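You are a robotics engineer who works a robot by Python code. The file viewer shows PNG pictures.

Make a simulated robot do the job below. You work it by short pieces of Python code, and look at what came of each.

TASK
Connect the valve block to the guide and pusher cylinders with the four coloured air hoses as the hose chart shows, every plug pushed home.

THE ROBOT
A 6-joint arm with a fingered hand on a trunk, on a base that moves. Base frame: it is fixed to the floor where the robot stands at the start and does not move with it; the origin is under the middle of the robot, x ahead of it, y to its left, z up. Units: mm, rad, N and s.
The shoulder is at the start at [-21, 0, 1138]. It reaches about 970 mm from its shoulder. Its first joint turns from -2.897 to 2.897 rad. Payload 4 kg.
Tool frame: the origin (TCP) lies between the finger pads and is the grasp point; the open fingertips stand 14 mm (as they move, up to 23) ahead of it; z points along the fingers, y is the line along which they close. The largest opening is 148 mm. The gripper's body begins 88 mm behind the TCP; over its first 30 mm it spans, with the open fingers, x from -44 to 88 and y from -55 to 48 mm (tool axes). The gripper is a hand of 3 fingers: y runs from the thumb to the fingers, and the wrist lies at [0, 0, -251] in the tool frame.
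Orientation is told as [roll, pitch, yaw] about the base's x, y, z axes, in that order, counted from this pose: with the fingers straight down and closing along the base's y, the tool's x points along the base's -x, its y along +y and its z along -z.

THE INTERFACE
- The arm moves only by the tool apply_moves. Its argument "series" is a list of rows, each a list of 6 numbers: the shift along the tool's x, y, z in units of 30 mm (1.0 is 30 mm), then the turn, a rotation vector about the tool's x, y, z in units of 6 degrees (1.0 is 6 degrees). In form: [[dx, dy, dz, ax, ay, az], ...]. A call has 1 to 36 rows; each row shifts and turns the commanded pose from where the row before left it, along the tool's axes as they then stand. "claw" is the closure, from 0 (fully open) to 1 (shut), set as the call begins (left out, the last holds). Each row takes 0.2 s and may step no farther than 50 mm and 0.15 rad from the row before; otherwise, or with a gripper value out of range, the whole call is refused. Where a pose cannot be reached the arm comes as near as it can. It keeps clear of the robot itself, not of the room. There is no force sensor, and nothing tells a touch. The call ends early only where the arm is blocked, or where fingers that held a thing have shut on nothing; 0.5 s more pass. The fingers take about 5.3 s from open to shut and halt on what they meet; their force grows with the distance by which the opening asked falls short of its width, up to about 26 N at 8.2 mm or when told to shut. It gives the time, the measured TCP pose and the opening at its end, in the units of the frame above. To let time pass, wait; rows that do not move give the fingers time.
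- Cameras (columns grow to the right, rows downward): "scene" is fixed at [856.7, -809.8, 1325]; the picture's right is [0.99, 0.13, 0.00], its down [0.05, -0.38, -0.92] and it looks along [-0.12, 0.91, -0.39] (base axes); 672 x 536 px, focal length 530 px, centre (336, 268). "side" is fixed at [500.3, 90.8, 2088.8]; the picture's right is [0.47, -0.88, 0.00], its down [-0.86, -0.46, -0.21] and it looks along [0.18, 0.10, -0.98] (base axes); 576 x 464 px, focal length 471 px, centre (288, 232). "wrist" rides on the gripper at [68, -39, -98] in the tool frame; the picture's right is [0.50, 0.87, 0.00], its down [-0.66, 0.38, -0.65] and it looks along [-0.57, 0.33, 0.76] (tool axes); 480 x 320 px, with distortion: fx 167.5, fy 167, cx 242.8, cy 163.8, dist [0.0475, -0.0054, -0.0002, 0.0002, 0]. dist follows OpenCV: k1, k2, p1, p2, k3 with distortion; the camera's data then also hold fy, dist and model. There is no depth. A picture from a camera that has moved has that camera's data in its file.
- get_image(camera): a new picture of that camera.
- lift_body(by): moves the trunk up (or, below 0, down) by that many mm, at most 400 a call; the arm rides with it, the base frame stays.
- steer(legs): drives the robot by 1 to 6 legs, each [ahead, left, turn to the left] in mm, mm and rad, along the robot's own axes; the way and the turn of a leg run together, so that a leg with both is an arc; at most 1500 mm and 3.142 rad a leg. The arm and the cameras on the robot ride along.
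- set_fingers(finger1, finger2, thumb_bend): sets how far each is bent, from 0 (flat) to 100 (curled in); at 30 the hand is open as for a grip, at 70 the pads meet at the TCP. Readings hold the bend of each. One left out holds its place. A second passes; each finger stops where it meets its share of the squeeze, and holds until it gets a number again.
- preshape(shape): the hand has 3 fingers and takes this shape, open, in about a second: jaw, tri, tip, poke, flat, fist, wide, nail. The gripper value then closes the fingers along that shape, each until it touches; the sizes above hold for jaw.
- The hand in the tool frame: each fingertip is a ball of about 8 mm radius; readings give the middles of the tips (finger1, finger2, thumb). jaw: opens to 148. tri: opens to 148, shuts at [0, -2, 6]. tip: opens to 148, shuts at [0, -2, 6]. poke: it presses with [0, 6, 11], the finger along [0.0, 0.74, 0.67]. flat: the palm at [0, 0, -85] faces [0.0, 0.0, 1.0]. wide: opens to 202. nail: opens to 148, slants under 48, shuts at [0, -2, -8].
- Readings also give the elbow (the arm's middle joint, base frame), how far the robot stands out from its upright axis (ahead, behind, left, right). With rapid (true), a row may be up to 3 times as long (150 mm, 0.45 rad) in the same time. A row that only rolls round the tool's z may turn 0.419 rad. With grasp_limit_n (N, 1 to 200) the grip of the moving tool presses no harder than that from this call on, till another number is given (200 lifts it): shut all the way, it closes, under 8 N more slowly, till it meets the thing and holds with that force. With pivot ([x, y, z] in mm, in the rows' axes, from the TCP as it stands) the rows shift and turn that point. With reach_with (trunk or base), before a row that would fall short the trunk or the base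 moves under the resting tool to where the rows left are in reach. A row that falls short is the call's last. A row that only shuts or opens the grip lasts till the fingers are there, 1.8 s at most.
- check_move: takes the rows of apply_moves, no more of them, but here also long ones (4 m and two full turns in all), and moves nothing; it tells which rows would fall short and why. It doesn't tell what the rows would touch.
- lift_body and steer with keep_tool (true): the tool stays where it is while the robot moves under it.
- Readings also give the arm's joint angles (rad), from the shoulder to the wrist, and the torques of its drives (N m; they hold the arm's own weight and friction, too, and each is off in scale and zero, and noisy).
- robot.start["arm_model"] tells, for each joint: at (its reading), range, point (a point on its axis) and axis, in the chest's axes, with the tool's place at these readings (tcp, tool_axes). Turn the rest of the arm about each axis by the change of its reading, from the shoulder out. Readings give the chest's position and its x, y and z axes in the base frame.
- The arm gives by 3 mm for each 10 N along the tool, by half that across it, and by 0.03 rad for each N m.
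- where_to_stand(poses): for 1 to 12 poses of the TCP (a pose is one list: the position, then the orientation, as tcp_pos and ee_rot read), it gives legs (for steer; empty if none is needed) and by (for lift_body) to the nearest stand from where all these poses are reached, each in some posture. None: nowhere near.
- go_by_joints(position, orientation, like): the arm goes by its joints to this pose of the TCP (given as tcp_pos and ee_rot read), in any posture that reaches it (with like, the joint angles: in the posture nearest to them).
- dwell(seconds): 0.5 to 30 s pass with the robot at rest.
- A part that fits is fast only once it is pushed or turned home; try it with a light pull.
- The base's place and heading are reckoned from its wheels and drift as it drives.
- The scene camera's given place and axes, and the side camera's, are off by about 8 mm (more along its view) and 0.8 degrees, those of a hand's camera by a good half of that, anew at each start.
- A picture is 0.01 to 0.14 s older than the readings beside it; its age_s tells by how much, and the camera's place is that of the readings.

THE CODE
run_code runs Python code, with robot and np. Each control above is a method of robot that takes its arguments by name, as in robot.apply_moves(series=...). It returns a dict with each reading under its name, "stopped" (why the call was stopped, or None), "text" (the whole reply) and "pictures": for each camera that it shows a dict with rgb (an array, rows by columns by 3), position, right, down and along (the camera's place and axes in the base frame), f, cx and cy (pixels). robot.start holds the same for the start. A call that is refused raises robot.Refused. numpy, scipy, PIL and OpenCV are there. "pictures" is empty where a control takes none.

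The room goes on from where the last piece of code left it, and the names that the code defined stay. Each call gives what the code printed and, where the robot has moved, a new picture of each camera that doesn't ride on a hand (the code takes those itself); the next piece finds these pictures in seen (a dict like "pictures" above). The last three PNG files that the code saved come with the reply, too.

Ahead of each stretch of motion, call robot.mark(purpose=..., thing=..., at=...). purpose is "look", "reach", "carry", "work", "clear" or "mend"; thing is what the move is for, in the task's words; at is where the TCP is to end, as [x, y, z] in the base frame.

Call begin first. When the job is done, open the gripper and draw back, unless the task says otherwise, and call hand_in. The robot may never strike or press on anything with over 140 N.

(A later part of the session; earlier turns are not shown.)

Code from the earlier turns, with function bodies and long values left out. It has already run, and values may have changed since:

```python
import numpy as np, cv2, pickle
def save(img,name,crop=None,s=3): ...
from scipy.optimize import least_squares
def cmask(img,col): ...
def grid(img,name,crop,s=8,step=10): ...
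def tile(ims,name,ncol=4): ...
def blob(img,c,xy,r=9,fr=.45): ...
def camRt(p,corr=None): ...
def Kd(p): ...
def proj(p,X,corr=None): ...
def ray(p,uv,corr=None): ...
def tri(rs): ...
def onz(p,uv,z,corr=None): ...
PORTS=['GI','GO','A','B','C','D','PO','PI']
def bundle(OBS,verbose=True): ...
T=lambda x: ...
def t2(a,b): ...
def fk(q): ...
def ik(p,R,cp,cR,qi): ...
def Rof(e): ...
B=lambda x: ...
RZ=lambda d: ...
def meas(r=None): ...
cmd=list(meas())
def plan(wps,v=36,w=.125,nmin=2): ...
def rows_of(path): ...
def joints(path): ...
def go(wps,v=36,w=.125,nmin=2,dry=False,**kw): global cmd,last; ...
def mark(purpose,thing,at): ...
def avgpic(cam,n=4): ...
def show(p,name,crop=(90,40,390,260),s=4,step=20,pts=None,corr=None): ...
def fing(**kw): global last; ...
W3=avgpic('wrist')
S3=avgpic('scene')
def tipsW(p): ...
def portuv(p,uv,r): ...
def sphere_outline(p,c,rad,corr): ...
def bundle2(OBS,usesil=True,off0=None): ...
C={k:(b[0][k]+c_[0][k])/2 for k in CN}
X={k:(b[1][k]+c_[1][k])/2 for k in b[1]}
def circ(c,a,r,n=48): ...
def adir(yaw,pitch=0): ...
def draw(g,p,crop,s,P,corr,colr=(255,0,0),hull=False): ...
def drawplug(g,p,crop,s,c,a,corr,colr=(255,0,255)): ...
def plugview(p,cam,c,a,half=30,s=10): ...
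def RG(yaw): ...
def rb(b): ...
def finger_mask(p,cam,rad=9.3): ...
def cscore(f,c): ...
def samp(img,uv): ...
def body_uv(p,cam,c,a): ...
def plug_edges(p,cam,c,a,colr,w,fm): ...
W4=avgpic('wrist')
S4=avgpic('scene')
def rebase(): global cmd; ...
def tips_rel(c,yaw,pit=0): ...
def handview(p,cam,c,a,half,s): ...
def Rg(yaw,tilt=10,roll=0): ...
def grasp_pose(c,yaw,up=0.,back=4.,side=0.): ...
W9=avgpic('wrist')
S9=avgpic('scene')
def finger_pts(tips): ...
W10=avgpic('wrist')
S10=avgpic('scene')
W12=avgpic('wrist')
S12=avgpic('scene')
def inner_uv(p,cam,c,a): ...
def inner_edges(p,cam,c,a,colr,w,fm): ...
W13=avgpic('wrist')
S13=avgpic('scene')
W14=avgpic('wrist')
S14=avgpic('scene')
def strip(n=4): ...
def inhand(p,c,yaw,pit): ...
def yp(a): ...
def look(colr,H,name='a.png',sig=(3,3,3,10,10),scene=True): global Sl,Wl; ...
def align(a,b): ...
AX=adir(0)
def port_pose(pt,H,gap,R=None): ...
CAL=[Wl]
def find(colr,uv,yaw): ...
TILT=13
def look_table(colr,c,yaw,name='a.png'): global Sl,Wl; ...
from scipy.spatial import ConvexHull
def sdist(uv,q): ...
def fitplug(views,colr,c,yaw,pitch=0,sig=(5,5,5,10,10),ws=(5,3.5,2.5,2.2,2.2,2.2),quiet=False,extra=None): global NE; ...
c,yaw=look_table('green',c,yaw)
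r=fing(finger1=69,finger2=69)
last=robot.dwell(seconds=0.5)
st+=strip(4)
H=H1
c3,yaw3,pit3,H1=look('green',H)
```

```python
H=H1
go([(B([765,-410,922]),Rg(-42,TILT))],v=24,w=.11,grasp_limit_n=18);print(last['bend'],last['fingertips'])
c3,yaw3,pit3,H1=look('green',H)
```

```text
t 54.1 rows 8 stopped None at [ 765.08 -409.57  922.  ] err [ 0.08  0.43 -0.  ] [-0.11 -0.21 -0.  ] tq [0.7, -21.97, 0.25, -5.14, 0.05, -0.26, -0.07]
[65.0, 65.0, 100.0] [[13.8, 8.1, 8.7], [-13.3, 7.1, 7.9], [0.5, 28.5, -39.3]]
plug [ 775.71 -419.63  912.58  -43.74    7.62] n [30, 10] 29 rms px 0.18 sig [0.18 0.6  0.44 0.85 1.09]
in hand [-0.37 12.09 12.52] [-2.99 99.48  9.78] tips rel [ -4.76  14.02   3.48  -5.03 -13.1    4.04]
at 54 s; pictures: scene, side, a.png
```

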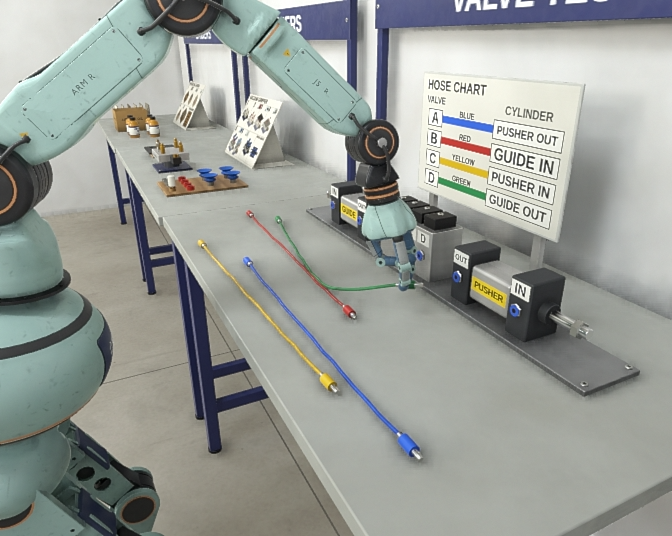

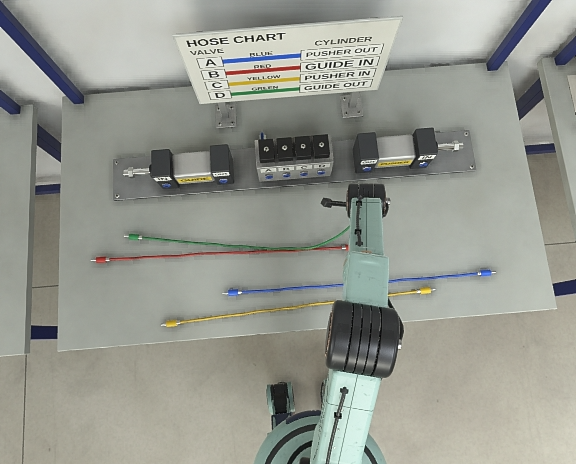

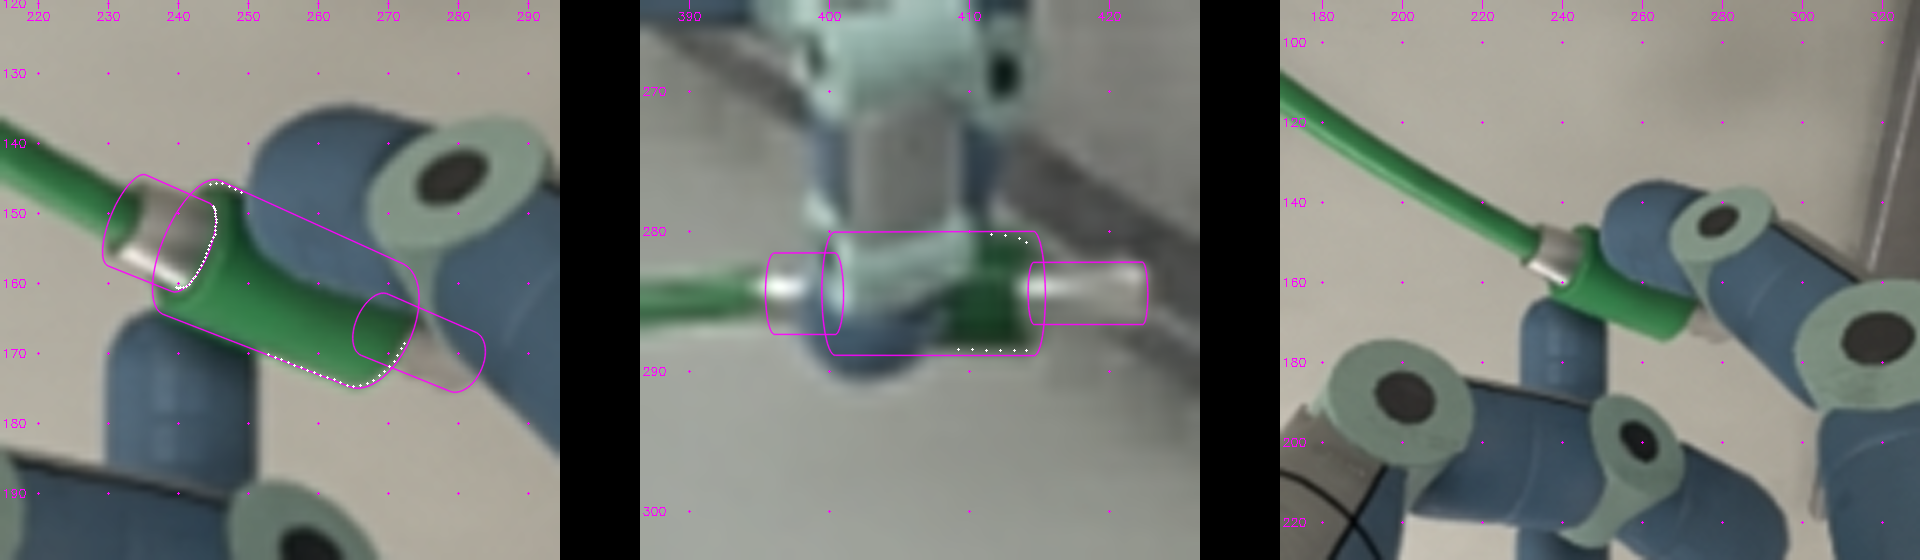

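```python
H=((H[0]+H1[0])/2,H1[1])
fing(thumb_bend=88)
c3,yaw3,pit3,H1=look('green',H,'b.png')
assert NE>15
go([port_pose(X['D'],H,14)],v=24,w=.11);print(last['bend'],last['fingertips'])
c3,yaw3,pit3,H1=look('green',H);CAL.append(Wl)
show(Wl,'c.png',(200,40,460,240),5,pts=[X[k] for k in PORTS])
```

```text
t 54.9 bend [65.0, 65.0, 89.0] tips [[13.8, 8.1, 8.7], [-13.3, 7.1, 7.9], [0.0, 19.0, -18.1]] w 17.6 stopped None err [ 0.11  0.29 -0.  ]
plug [ 775.7  -419.71  912.64  -43.79    7.52] n [30, 10] 29 rms px 0.17 sig [0.18 0.58 0.43 0.85 1.08]
in hand [-0.37 12.04 12.44] [-3.05 99.46  9.94] tips rel [ -4.72  14.01   3.43  -4.97 -13.11   3.94]
t 57.2 rows 9 stopped None at [ 821.75 -310.42  922.8 ] err [0.06 0.43 0.03] [ 0.01 -0.11 -0.06] tq [-0.2, -24.8, 0.21, -5.24, 0.13, -0.05, 0.03]
[65.0, 65.0, 90.0] [[13.8, 8.1, 8.7], [-13.3, 7.1, 7.9], [0.3, 20.2, -18.5]]
plug [ 836.84 -310.48  909.57    2.04    4.81] n [29, 0] 31 rms px 0.15 sig [0.86 0.82 1.1  1.08 1.68]
in hand [-0.52 13.69 14.67] [ 0.69 99.98  1.61] tips rel [ -5.58  14.35   5.9   -6.78 -12.74   6.64]
at 58 s; pictures: scene, side, b.png, a.png, c.png
```

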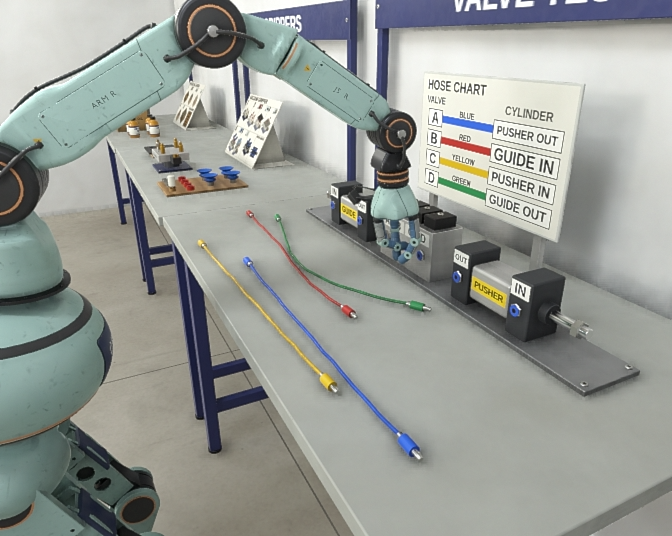

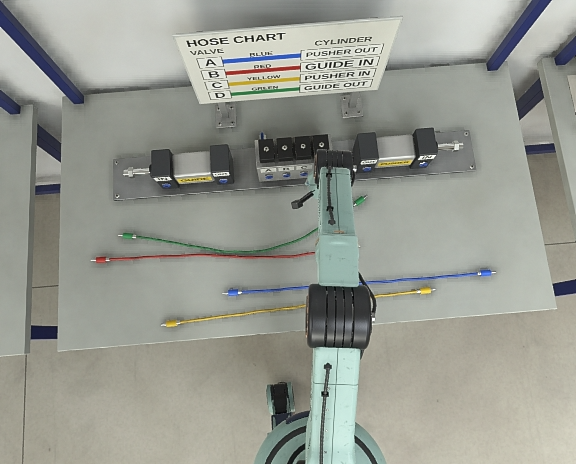

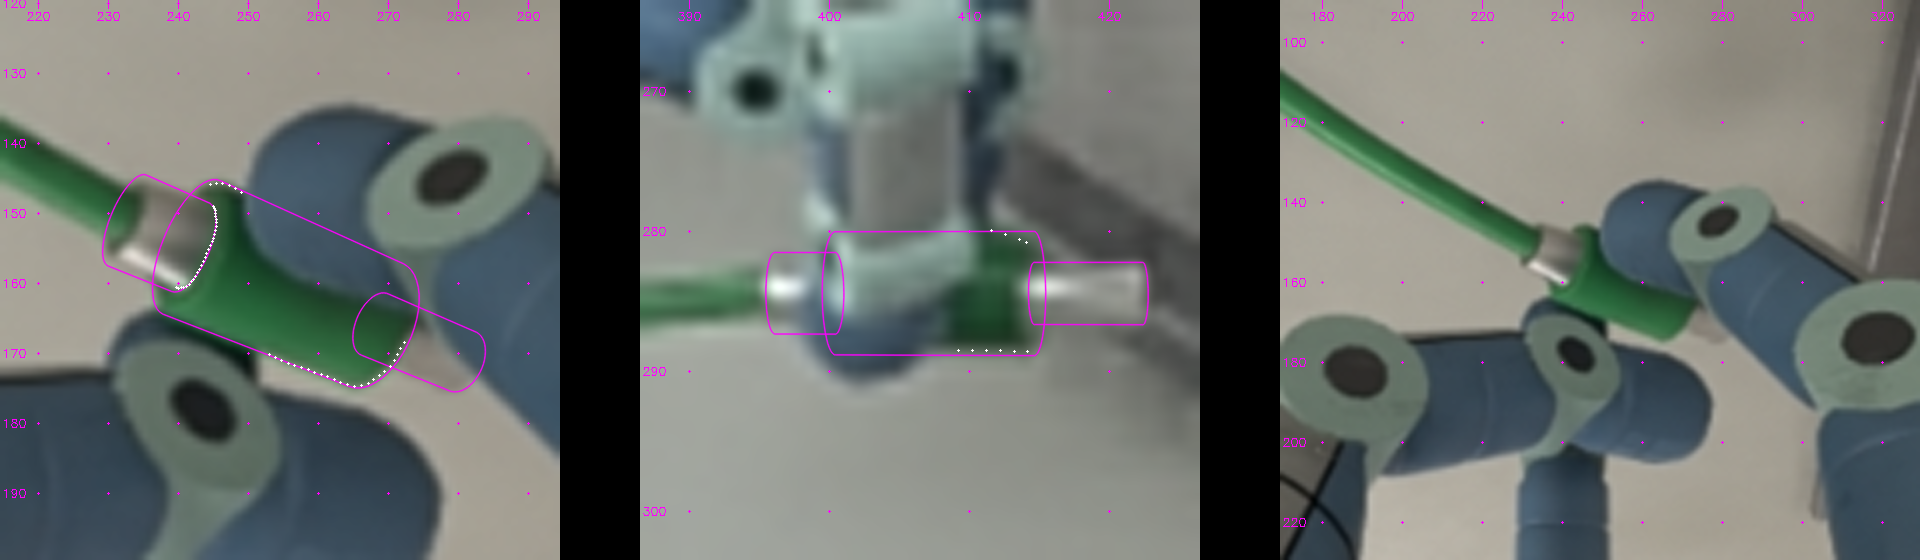

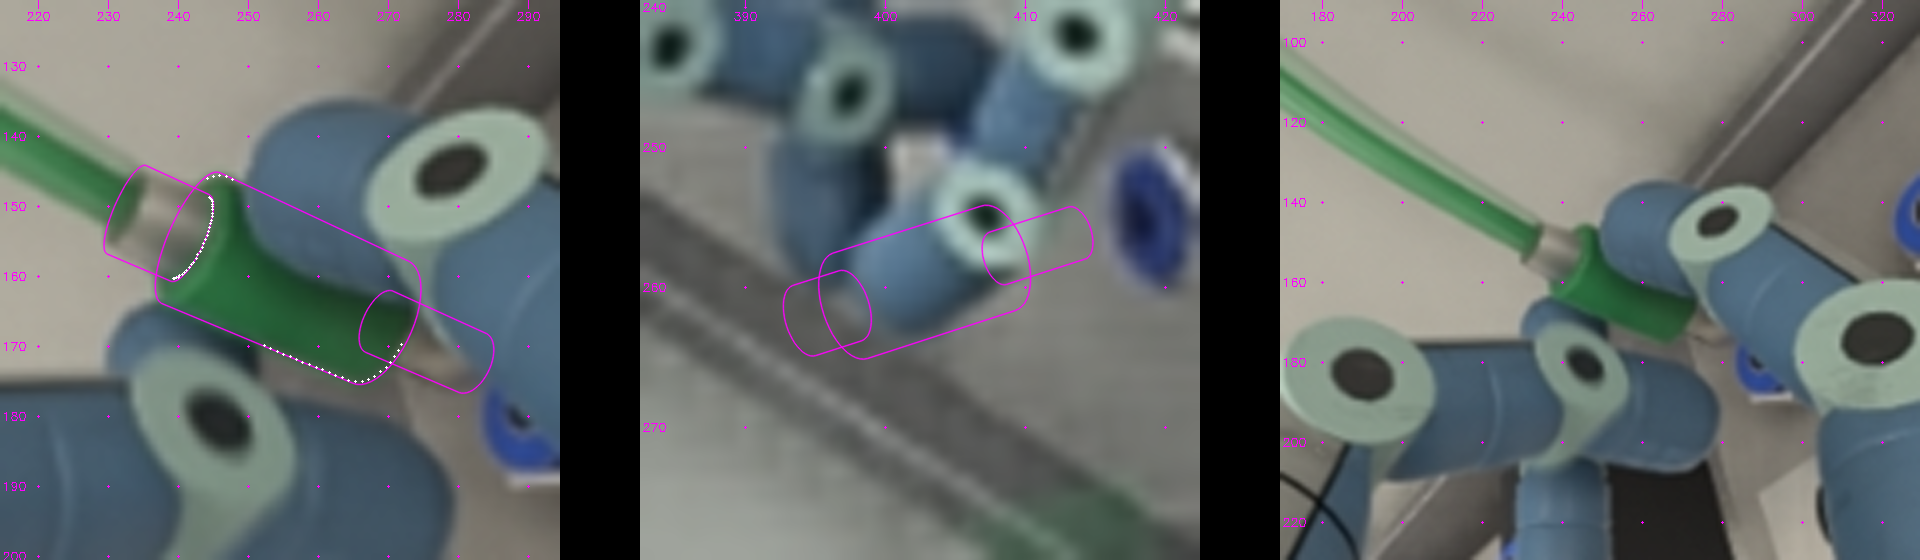

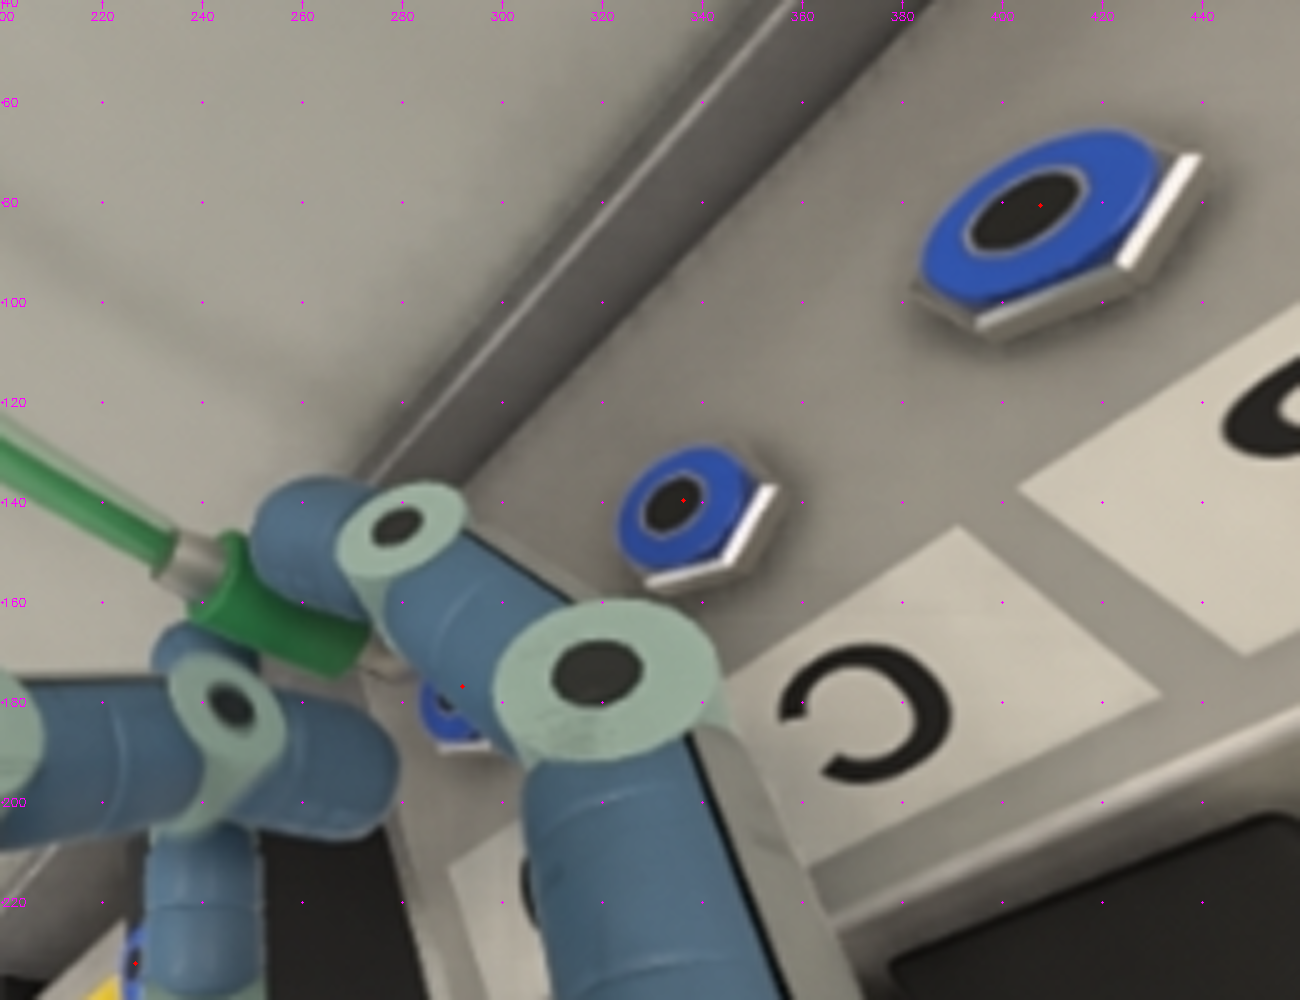

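```python
RING=dict(ro=9.5,ri=4.0)
def ring_edges(p,pt,rad,kind,w,fm):
    uv=proj(p,circ(pt,AX,rad,72),C['wrist']);ctr=uv.mean(0);t=np.roll(uv,-1,0)-np.roll(uv,1,0);n=np.c_[t[:,1],-t[:,0]];n/=np.linalg.norm(n,axis=1)[:,None];n*=np.sign(((uv-ctr)*n).sum(1))[:,None]
    d=proj(p,pt+AX*3,C['wrist'])-proj(p,pt,C['wrist']);d/=np.linalg.norm(d);ts=np.linspace(-w,w,25);E=[]
    for q,m in zip(uv,n):
        i,j=int(round(q[1])),int(round(q[0]))
        if not(3<i<316 and 3<j<476) or fm[i,j] or (kind=='o' and m@d>-.05):continue
        pr=samp(p['rgb'],q+ts[:,None]*m);ci,co=pr[:3].mean(0),pr[-3:].mean(0)
        if kind=='o':
            if cscore(ci,'blue')<.15 or cscore(co,'blue')>.09:continue
            Wm=np.eye(3)-.6*np.ones((3,3))/3;dd=(co-ci)@Wm;al=((pr-ci)@Wm)@dd/(dd@dd)
        else:
            if ci[2]>.55*co[2] or cscore(co,'blue')<.1:continue
            al=(pr[:,2]-ci[2])/(co[2]-ci[2])
        k=np.where((al[:-1]<.5)&(al[1:]>=.5))[0]
        if len(k)!=1:continue
        k=k[0];E.append(q+m*(ts[k]+(ts[1]-ts[0])*(.5-al[k])/(al[k+1]-al[k])))
    return np.array(E).reshape(-1,2)
def fitport(p,pt,fm=None,sray=.3,free=False,ws=(3.5,2.5,2,2)):
    fm=finger_mask(p,'wrist') if fm is None else fm
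    t=camRt(p,C['wrist'])[1];v=(pt-t)/np.linalg.norm(pt-t);x=np.r_[pt,RING['ro'],RING['ri']];x0=x.copy()
    for w in ws:
        Eo=ring_edges(p,x[:3],x[3],'o',w,fm);Ei=ring_edges(p,x[:3],x[4],'i',w,fm)
        def res(x):
            r=[(x[:3]-pt)/5,[(x[:3]-pt)@v/sray],(x[3:]-x0[3:])/(2 if free else .01)]
            for E,rad in((Eo,x[3]),(Ei,x[4])):
                if len(E):r.append(sdist(proj(p,circ(x[:3],AX,rad,72),C['wrist']),E)/.5)
            return np.concatenate(r)
        s=least_squares(res,x,loss='soft_l1');x=s.x
    return x[:3],x[3:],(len(Eo),len(Ei)),np.r_[Eo,Ei]
PO_=[]
for p in CAL:
    o={}
    for k in 'BCD':
        pt,rr,n,E=fitport(p,X[k]+B([-1,-.7,.6]),free=k!='D');print(k,T(pt-X[k]),rr,n)
        if sum(n)>40:o[k]=tuple(proj(p,pt,C['wrist']))
    PO_.append(o)
last=robot.dwell(seconds=0.5);print(last['bend'],last['fingertips'])
c,yaw,pit,ims=find('green',(360,201),-52);tile(ims,'b.png',2)
```

```text
B [-0.15 -1.45  1.71] [8.99 4.34] (36, 72)
C [-0.3  -1.17  1.81] [8.95 4.22] (36, 72)
D [-1.  -0.7  0.6] [9.5 4. ] (0, 0)
B [-1.13 -1.43  0.28] [8.85 4.36] (36, 66)
C [-1.27 -1.16  0.42] [8.79 4.19] (37, 72)
D [-0.98 -0.34  0.36] [9.5 4. ] (11, 0)
[67.0, 68.0, 91.0] [[9.5, 7.1, 6.9], [-8.8, 6.4, 5.5], [0.1, 18.9, -21.1]]
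plug [ 806.67 -410.22  857.98  -59.21    0.01] n [21, 36] 0 rms px 0.12 sig [0.44 0.55 0.26 3.46 0.5 ]
at 59 s; pictures: scene, side, b.png
```

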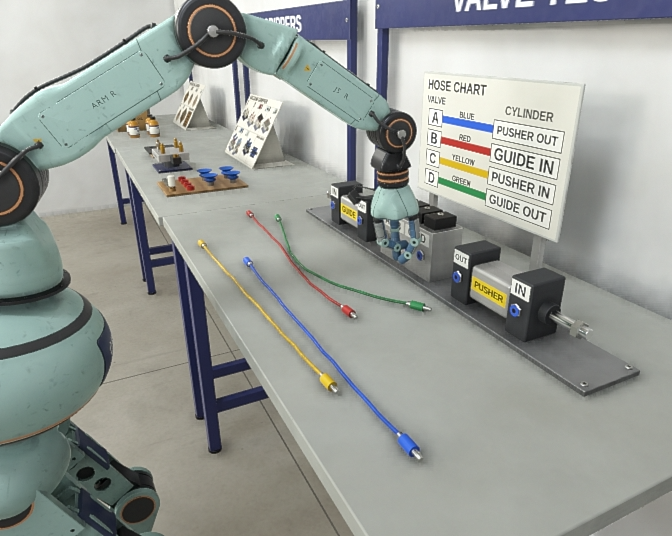

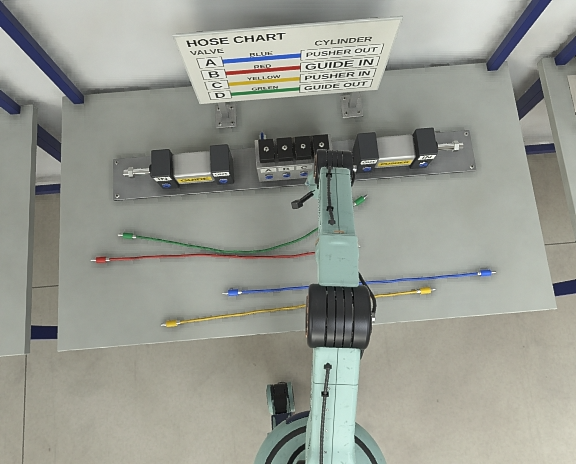

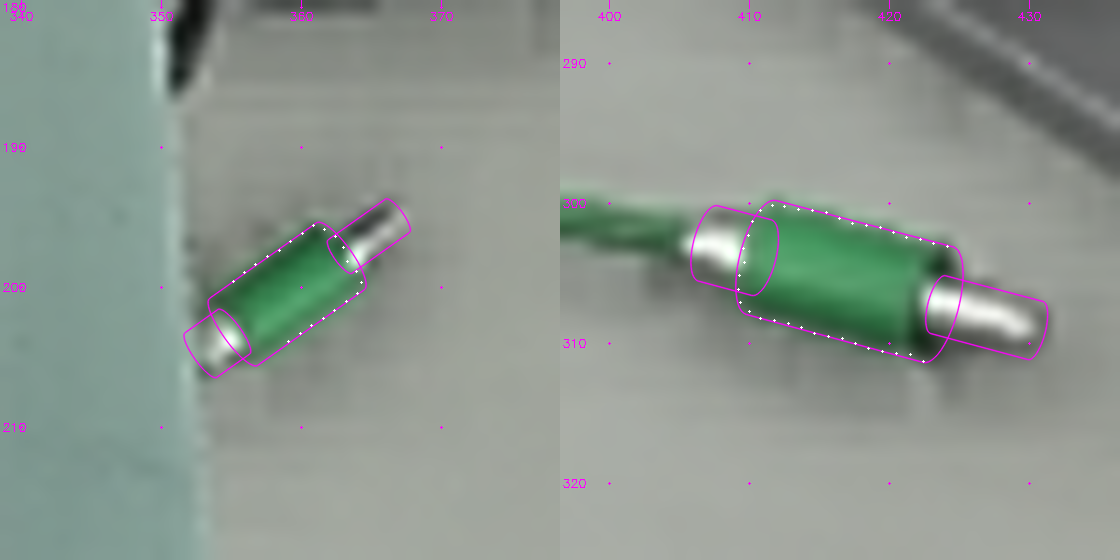

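```python
RING.update(ro=8.9,ri=4.2)
PT={k:X[k]+B([-.7,-1.3,1.0]) for k in PORTS}
TILT=17
mark('mend','green hose plug',grasp_pose(c,yaw,4.5)[0])
fing(finger1=61,finger2=61)
go([(B([806,-360,915]),Rg(-30,12)),grasp_pose(c,yaw,20,3)],grasp_limit_n=10)
c,yaw=look_table('green',c,yaw)
go([grasp_pose(c,yaw,4.2,3,0)],v=12)
c,yaw=look_table('green',c,yaw)
r=fing(finger1=69,finger2=69);print(r['joint torques'])
H=inhand(Wl,c,yaw,0)
c3,yaw3,pit3,H=look('green',H,'a.png')
assert NE>15
go([(cmd[0]+B([0,0,5]),cmd[1])],v=12,grasp_limit_n=18);print(last['bend'],last['fingertips'])
c3,yaw3,pit3,H=look('green',H,'b.png')
r=fing(finger1=72,finger2=72)
c3,yaw3,pit3,H1=look('green',H,'c.png')
```

```text
t 60.3 bend [61.0, 61.0, 89.0] tips [[21.4, 12.2, 6.6], [-20.6, 11.9, 6.2], [0.3, 19.0, -18.9]] w 18.3 stopped None err [-0.08  0.4   0.13]
t 63.0 rows 11 stopped None at [ 798.43 -396.37  880.3 ] err [-1.12  1.91 -0.91] [-0.26 -0.16  0.13] tq [0.2, -24.13, 0.17, -4.63, -0.31, -0.28, 0.06]
plug [ 805.91 -412.84  857.62  -58.82    0.11] n [56] 28 rms px 0.14 sig [0.12 0.2  0.15 0.67 0.31]
[ -4.26  23.47  20.01  -4.85 -18.53  20.3 ]
t 64.1 rows 3 stopped None at [ 798.75 -400.28  865.  ] err [ 0.03  0.67 -0.41] [-0.29 -0.11 -0.19] tq [0.27, -24.4, 0.26, -4.56, -0.21, -0.23, 0.07]
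plug [ 806.48 -409.92  857.56  -58.72   -0.04] n [65] 27 rms px 0.17 sig [0.1  0.22 0.15 0.58 0.27]
[  1.47  19.73   4.74   0.84 -22.27   5.08]
t 65.4 bend [66.0, 64.0, 90.0] tips [[12.5, 6.6, 7.2], [-15.4, 7.7, 7.9], [-0.4, 20.4, -19.6]] w 17.8 stopped None err [ 0.21 -0.52  0.39]
[0.25, -22.96, 0.06, -4.13, -0.14, 0.12, 0.05]
plug [ 804.16 -412.91  857.36  -56.86    0.44] n [27, 4] 23 rms px 0.18 sig [0.21 0.79 0.57 1.05 1.13]
in hand [-1.39  9.41 11.79] [ 3.86 95.57 29.17] tips rel [ -3.49  14.04   3.57  -3.31 -13.89   3.23]
t 66.6 rows 2 stopped None at [ 799.05 -400.    870.5 ] err [0.33 0.95 0.09] [-0.13 -0.15 -0.25] tq [0.38, -23.76, 0.13, -4.98, -0.21, -0.1, -0.06]
[71.0, 62.0, 89.0] [[5.5, 1.9, 4.4], [-18.3, 8.9, 9.7], [-0.1, 19.4, -19.6]]
plug [ 802.41 -411.62  859.04  -56.33    0.18] n [1, 7] 4 rms px 0.2 sig [0.94 2.13 1.05 8.49 6.33]
in hand [-3.1   7.79 14.4 ] [ 4.79 95.51 29.23] tips rel [ -8.13   9.     7.85  -1.04 -15.17   4.81]
t 67.8 bend [71.0, 62.0, 90.0] tips [[7.0, 2.8, 5.3], [-18.2, 6.9, 8.8], [0.2, 18.8, -19.0]] w 14.0 stopped None err [0.45 0.76 0.19]
plug [ 801.44 -411.84  859.11  -54.04    0.01] n [0, 7] 9 rms px 0.09 sig [1.59 1.99 1.12 6.83 5.99]
in hand [-4.05  7.27 14.28] [ 8.79 95.17 29.43] tips rel [ -5.92  11.61   7.27  -3.21 -13.93   5.11]
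at 68 s; pictures: scene, side, a.png, b.png, c.png
```

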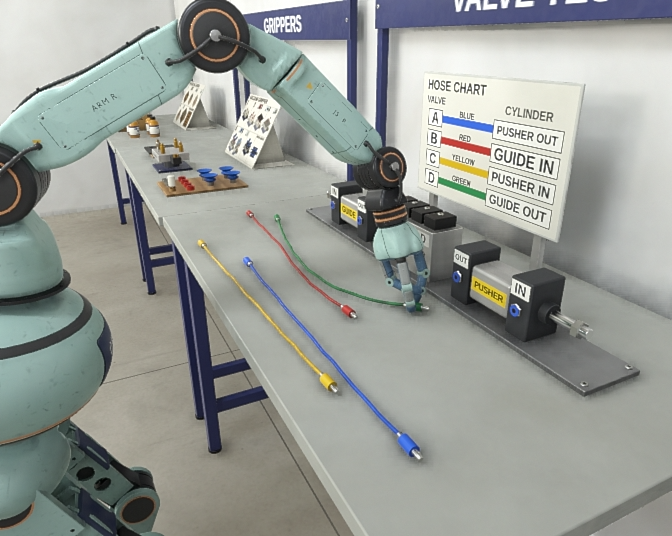

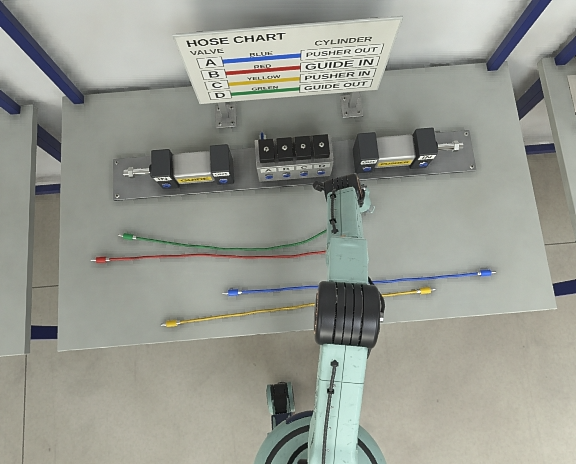

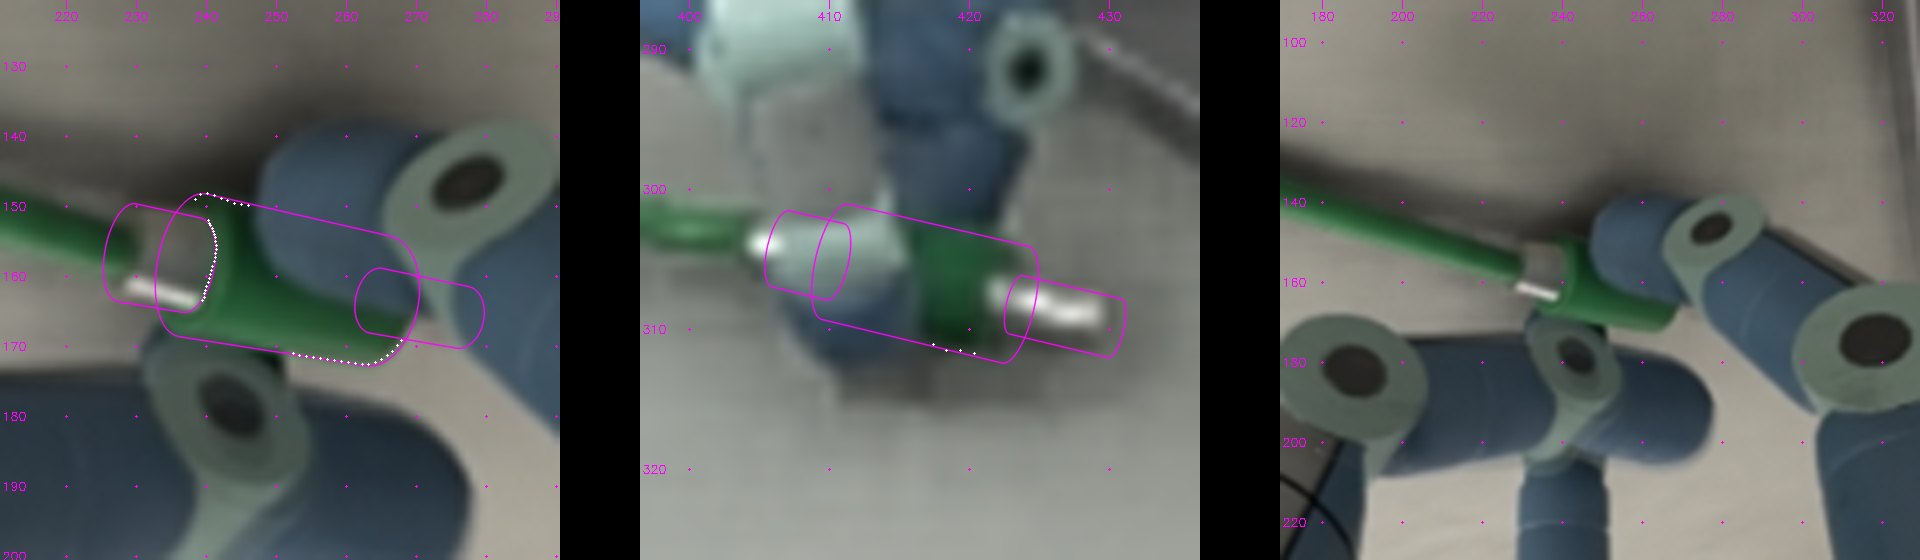

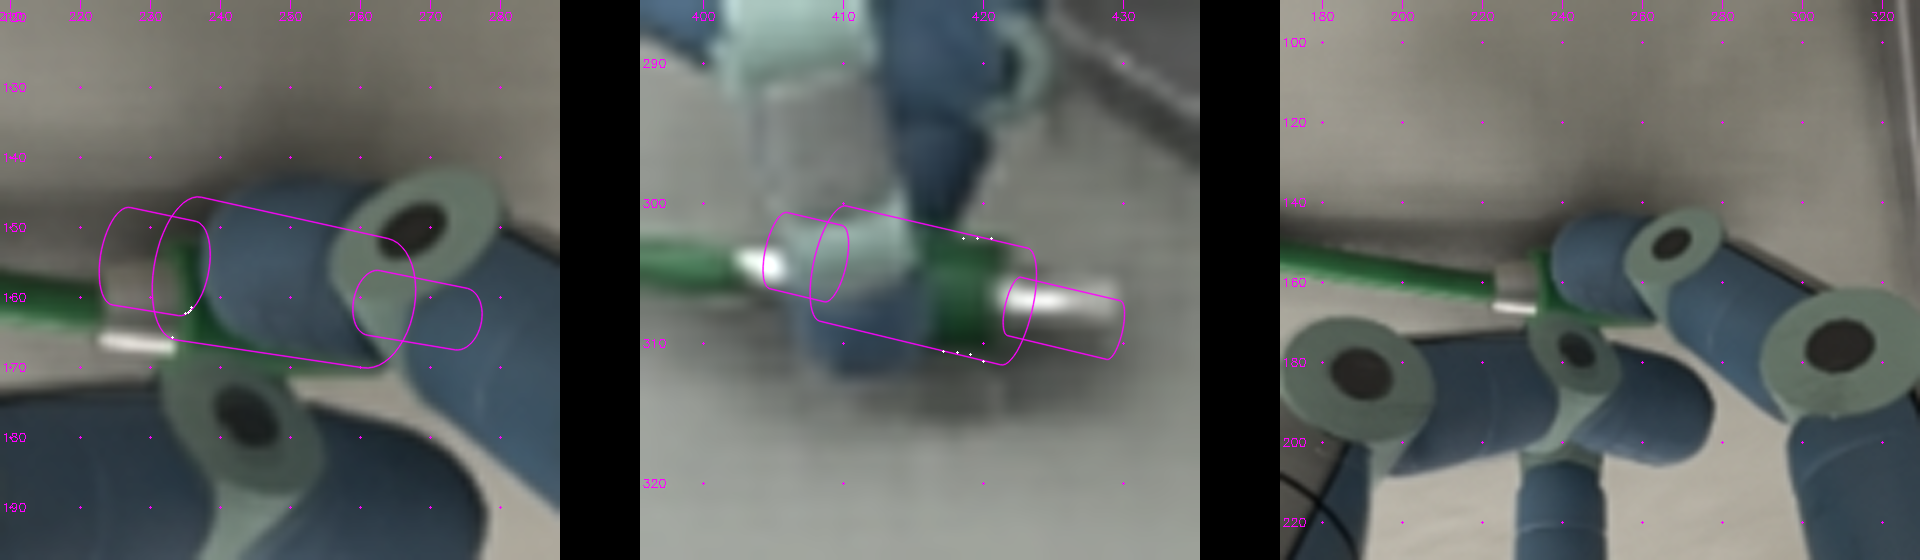

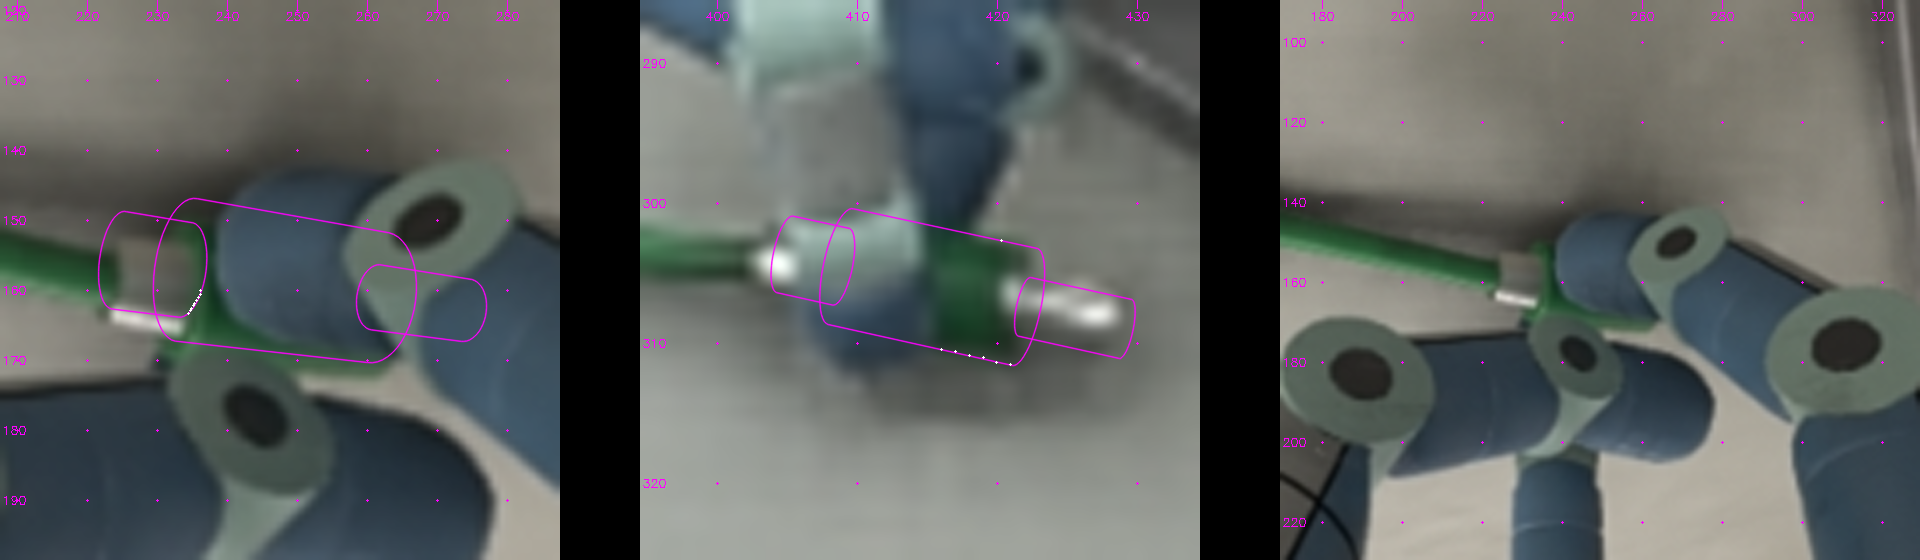

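```python
r=fing(finger1=65);print(r['joint torques'])
st=strip(4)
last=robot.dwell(seconds=1.0);print(last['bend'],last['fingertips'],last['joint torques'])
st+=strip(4);tile(st,'b.png',4)
H=(np.array([-1,9.5,12.5]),np.array([0.02,.956,.29]))
c3,yaw3,pit3,H1=look('green',H,'c.png')
```

```text
t 69.2 bend [65.0, 62.0, 90.0] tips [[15.1, 8.7, 5.0], [-19.1, 6.2, 9.6], [0.2, 18.8, -19.0]] w 14.5 stopped None err [0.42 0.9  0.19]
[0.37, -23.78, 0.17, -4.68, -0.21, -0.16, 0.0]
[65.0, 62.0, 90.0] [[14.6, 8.9, 5.9], [-19.1, 6.2, 9.6], [0.2, 18.8, -19.0]] [0.35, -23.8, 0.23, -4.81, -0.21, -0.19, 0.01]
plug [ 801.74 -413.27  858.19  -51.84    0.21] n [38, 9] 28 rms px 0.18 sig [0.18 0.56 0.41 1.09 1.06]
in hand [-4.57  8.45 15.6 ] [12.59 94.88 28.97] tips rel [  0.04  19.31   9.42  -5.7  -13.93   5.07]
at 70 s; pictures: scene, side, b.png, c.png
```

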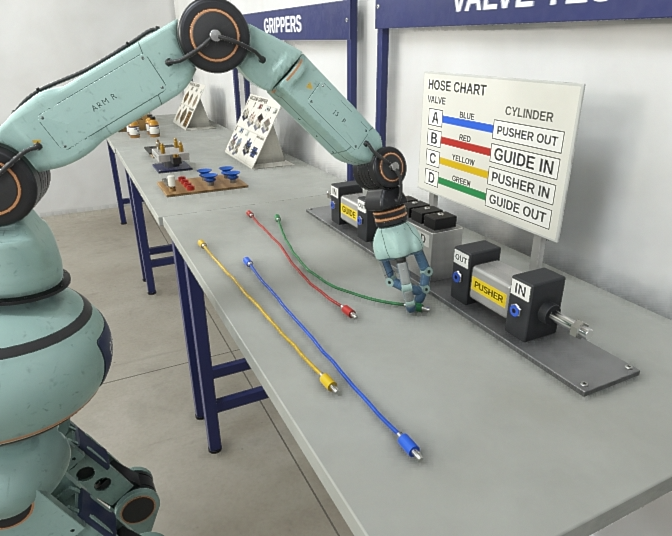

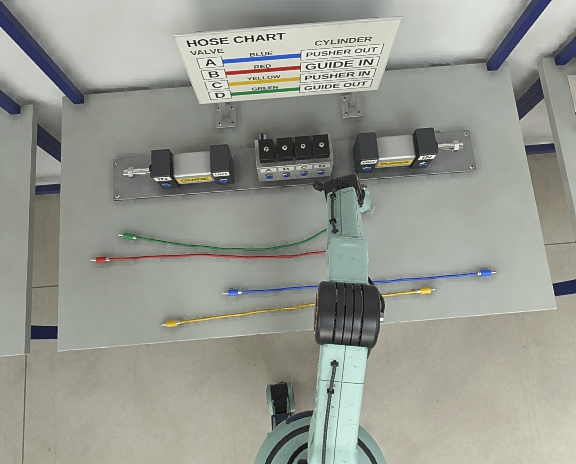

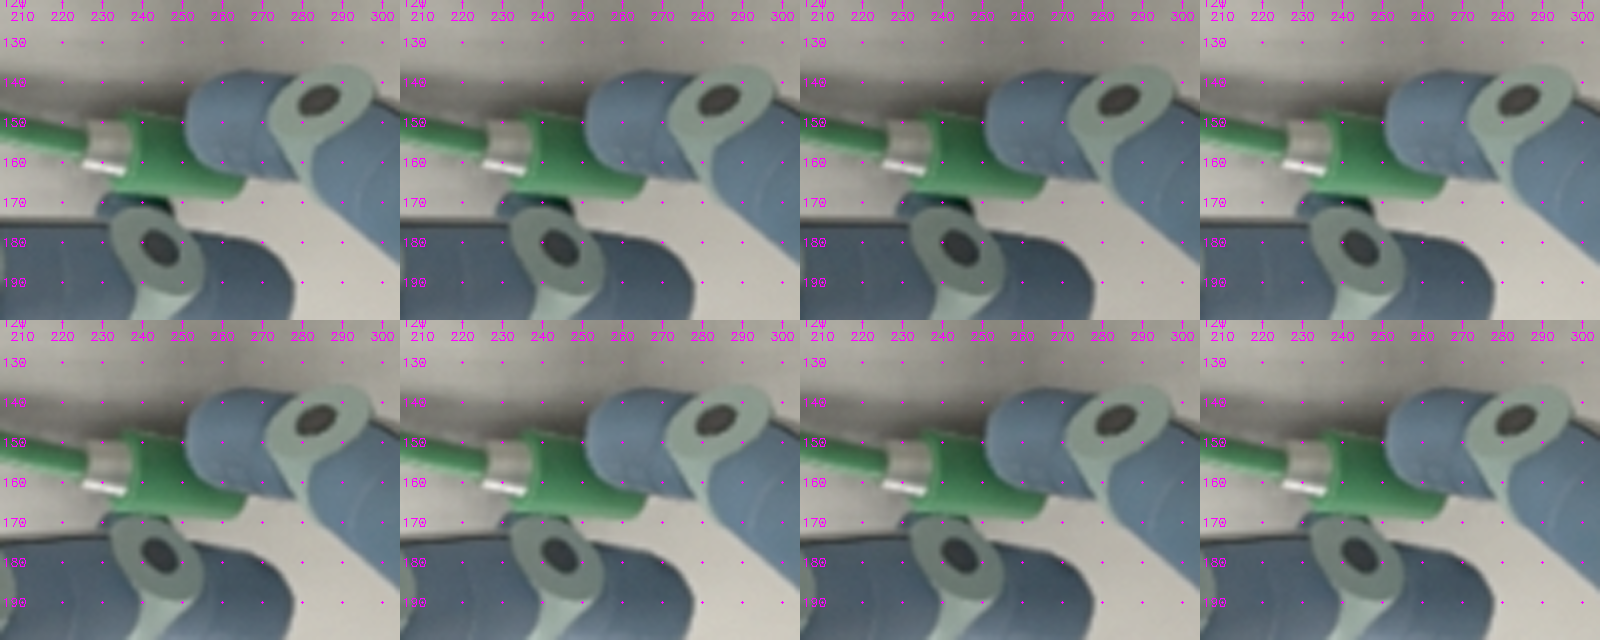

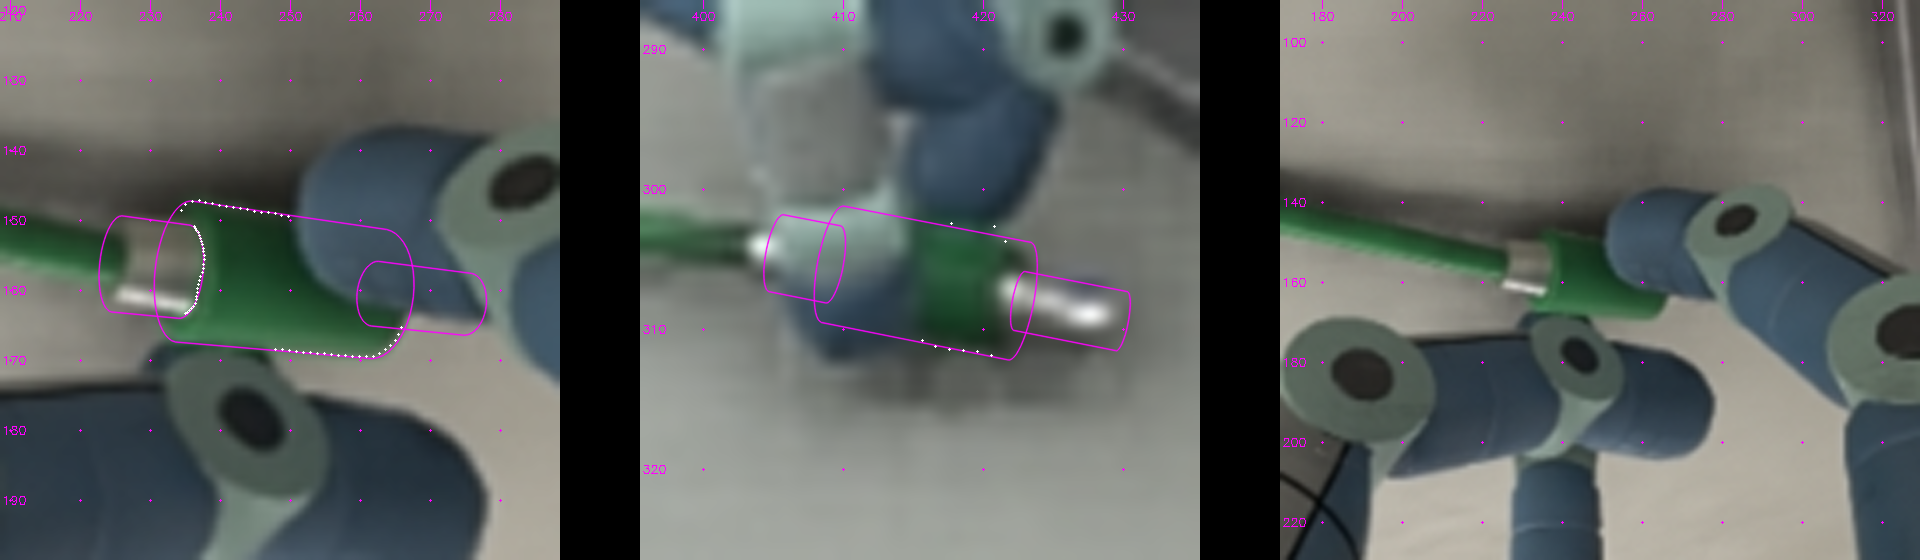

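```python
TILT=14
fing(finger1=61,finger2=61,thumb_bend=94)
c,yaw=look_table('green',c3,yaw3)
go([grasp_pose(c,yaw,4.6,4.5,0)],v=12,nmin=3,grasp_limit_n=12)
c,yaw=look_table('green',c,yaw)
r=fing(finger1=65.5,finger2=68);print(r['joint torques'])
H=inhand(Wl,c,yaw,0)
last=robot.dwell(seconds=1.0);print(last['bend'],last['fingertips'],last['joint torques'])
c3,yaw3,pit3,H=look('green',H,'a.png')
```

```text
t 71.4 bend [61.0, 61.0, 95.0] tips [[20.4, 11.2, 5.6], [-21.8, 11.8, 6.8], [0.0, 24.1, -28.4]] w 26.7 stopped None err [0.36 0.82 0.19]
plug [ 801.51 -413.96  857.63  -52.04    0.18] n [70] 29 rms px 0.13 sig [0.11 0.21 0.15 0.63 0.33]
[  2.36  25.32  10.95  -1.89 -16.67   9.94]
t 72.4 rows 3 stopped None at [ 792.65 -401.19  865.4 ] err [ 0.5   0.77 -0.98] [-0.31  0.05 -0.1 ] tq [0.83, -24.29, 0.31, -4.65, -0.05, -0.23, -0.08]
plug [ 802.53 -410.38  857.48  -52.48   -0.11] n [63] 28 rms px 0.17 sig [0.1  0.26 0.2  0.59 0.29]
[ -1.19  18.22   5.16  -0.07 -23.98   4.31]
t 73.7 bend [64.0, 68.0, 95.0] tips [[16.6, 7.5, 5.8], [-10.2, 5.4, 5.3], [-0.3, 25.0, -27.9]] w 27.0 stopped None err [ 0.31  0.3  -0.48]
[0.2, -23.26, 0.3, -4.64, -0.02, -0.17, 0.0]
[64.0, 68.0, 95.0] [[15.0, 9.6, 5.7], [-10.9, 5.3, 5.8], [-0.3, 25.0, -27.9]] [0.49, -23.49, 0.25, -4.87, -0.14, -0.16, -0.01]
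plug [ 800.99 -410.85  856.97  -62.65    0.19] n [32, 7] 27 rms px 0.21 sig [0.13 0.65 0.49 0.67 0.8 ]
in hand [ 1.06 10.05 11.66] [-18.15  95.38  23.95] tips rel [ -4.38  13.37   5.65  -3.76 -12.85   4.55]
at 75 s; pictures: scene, side, a.png
```

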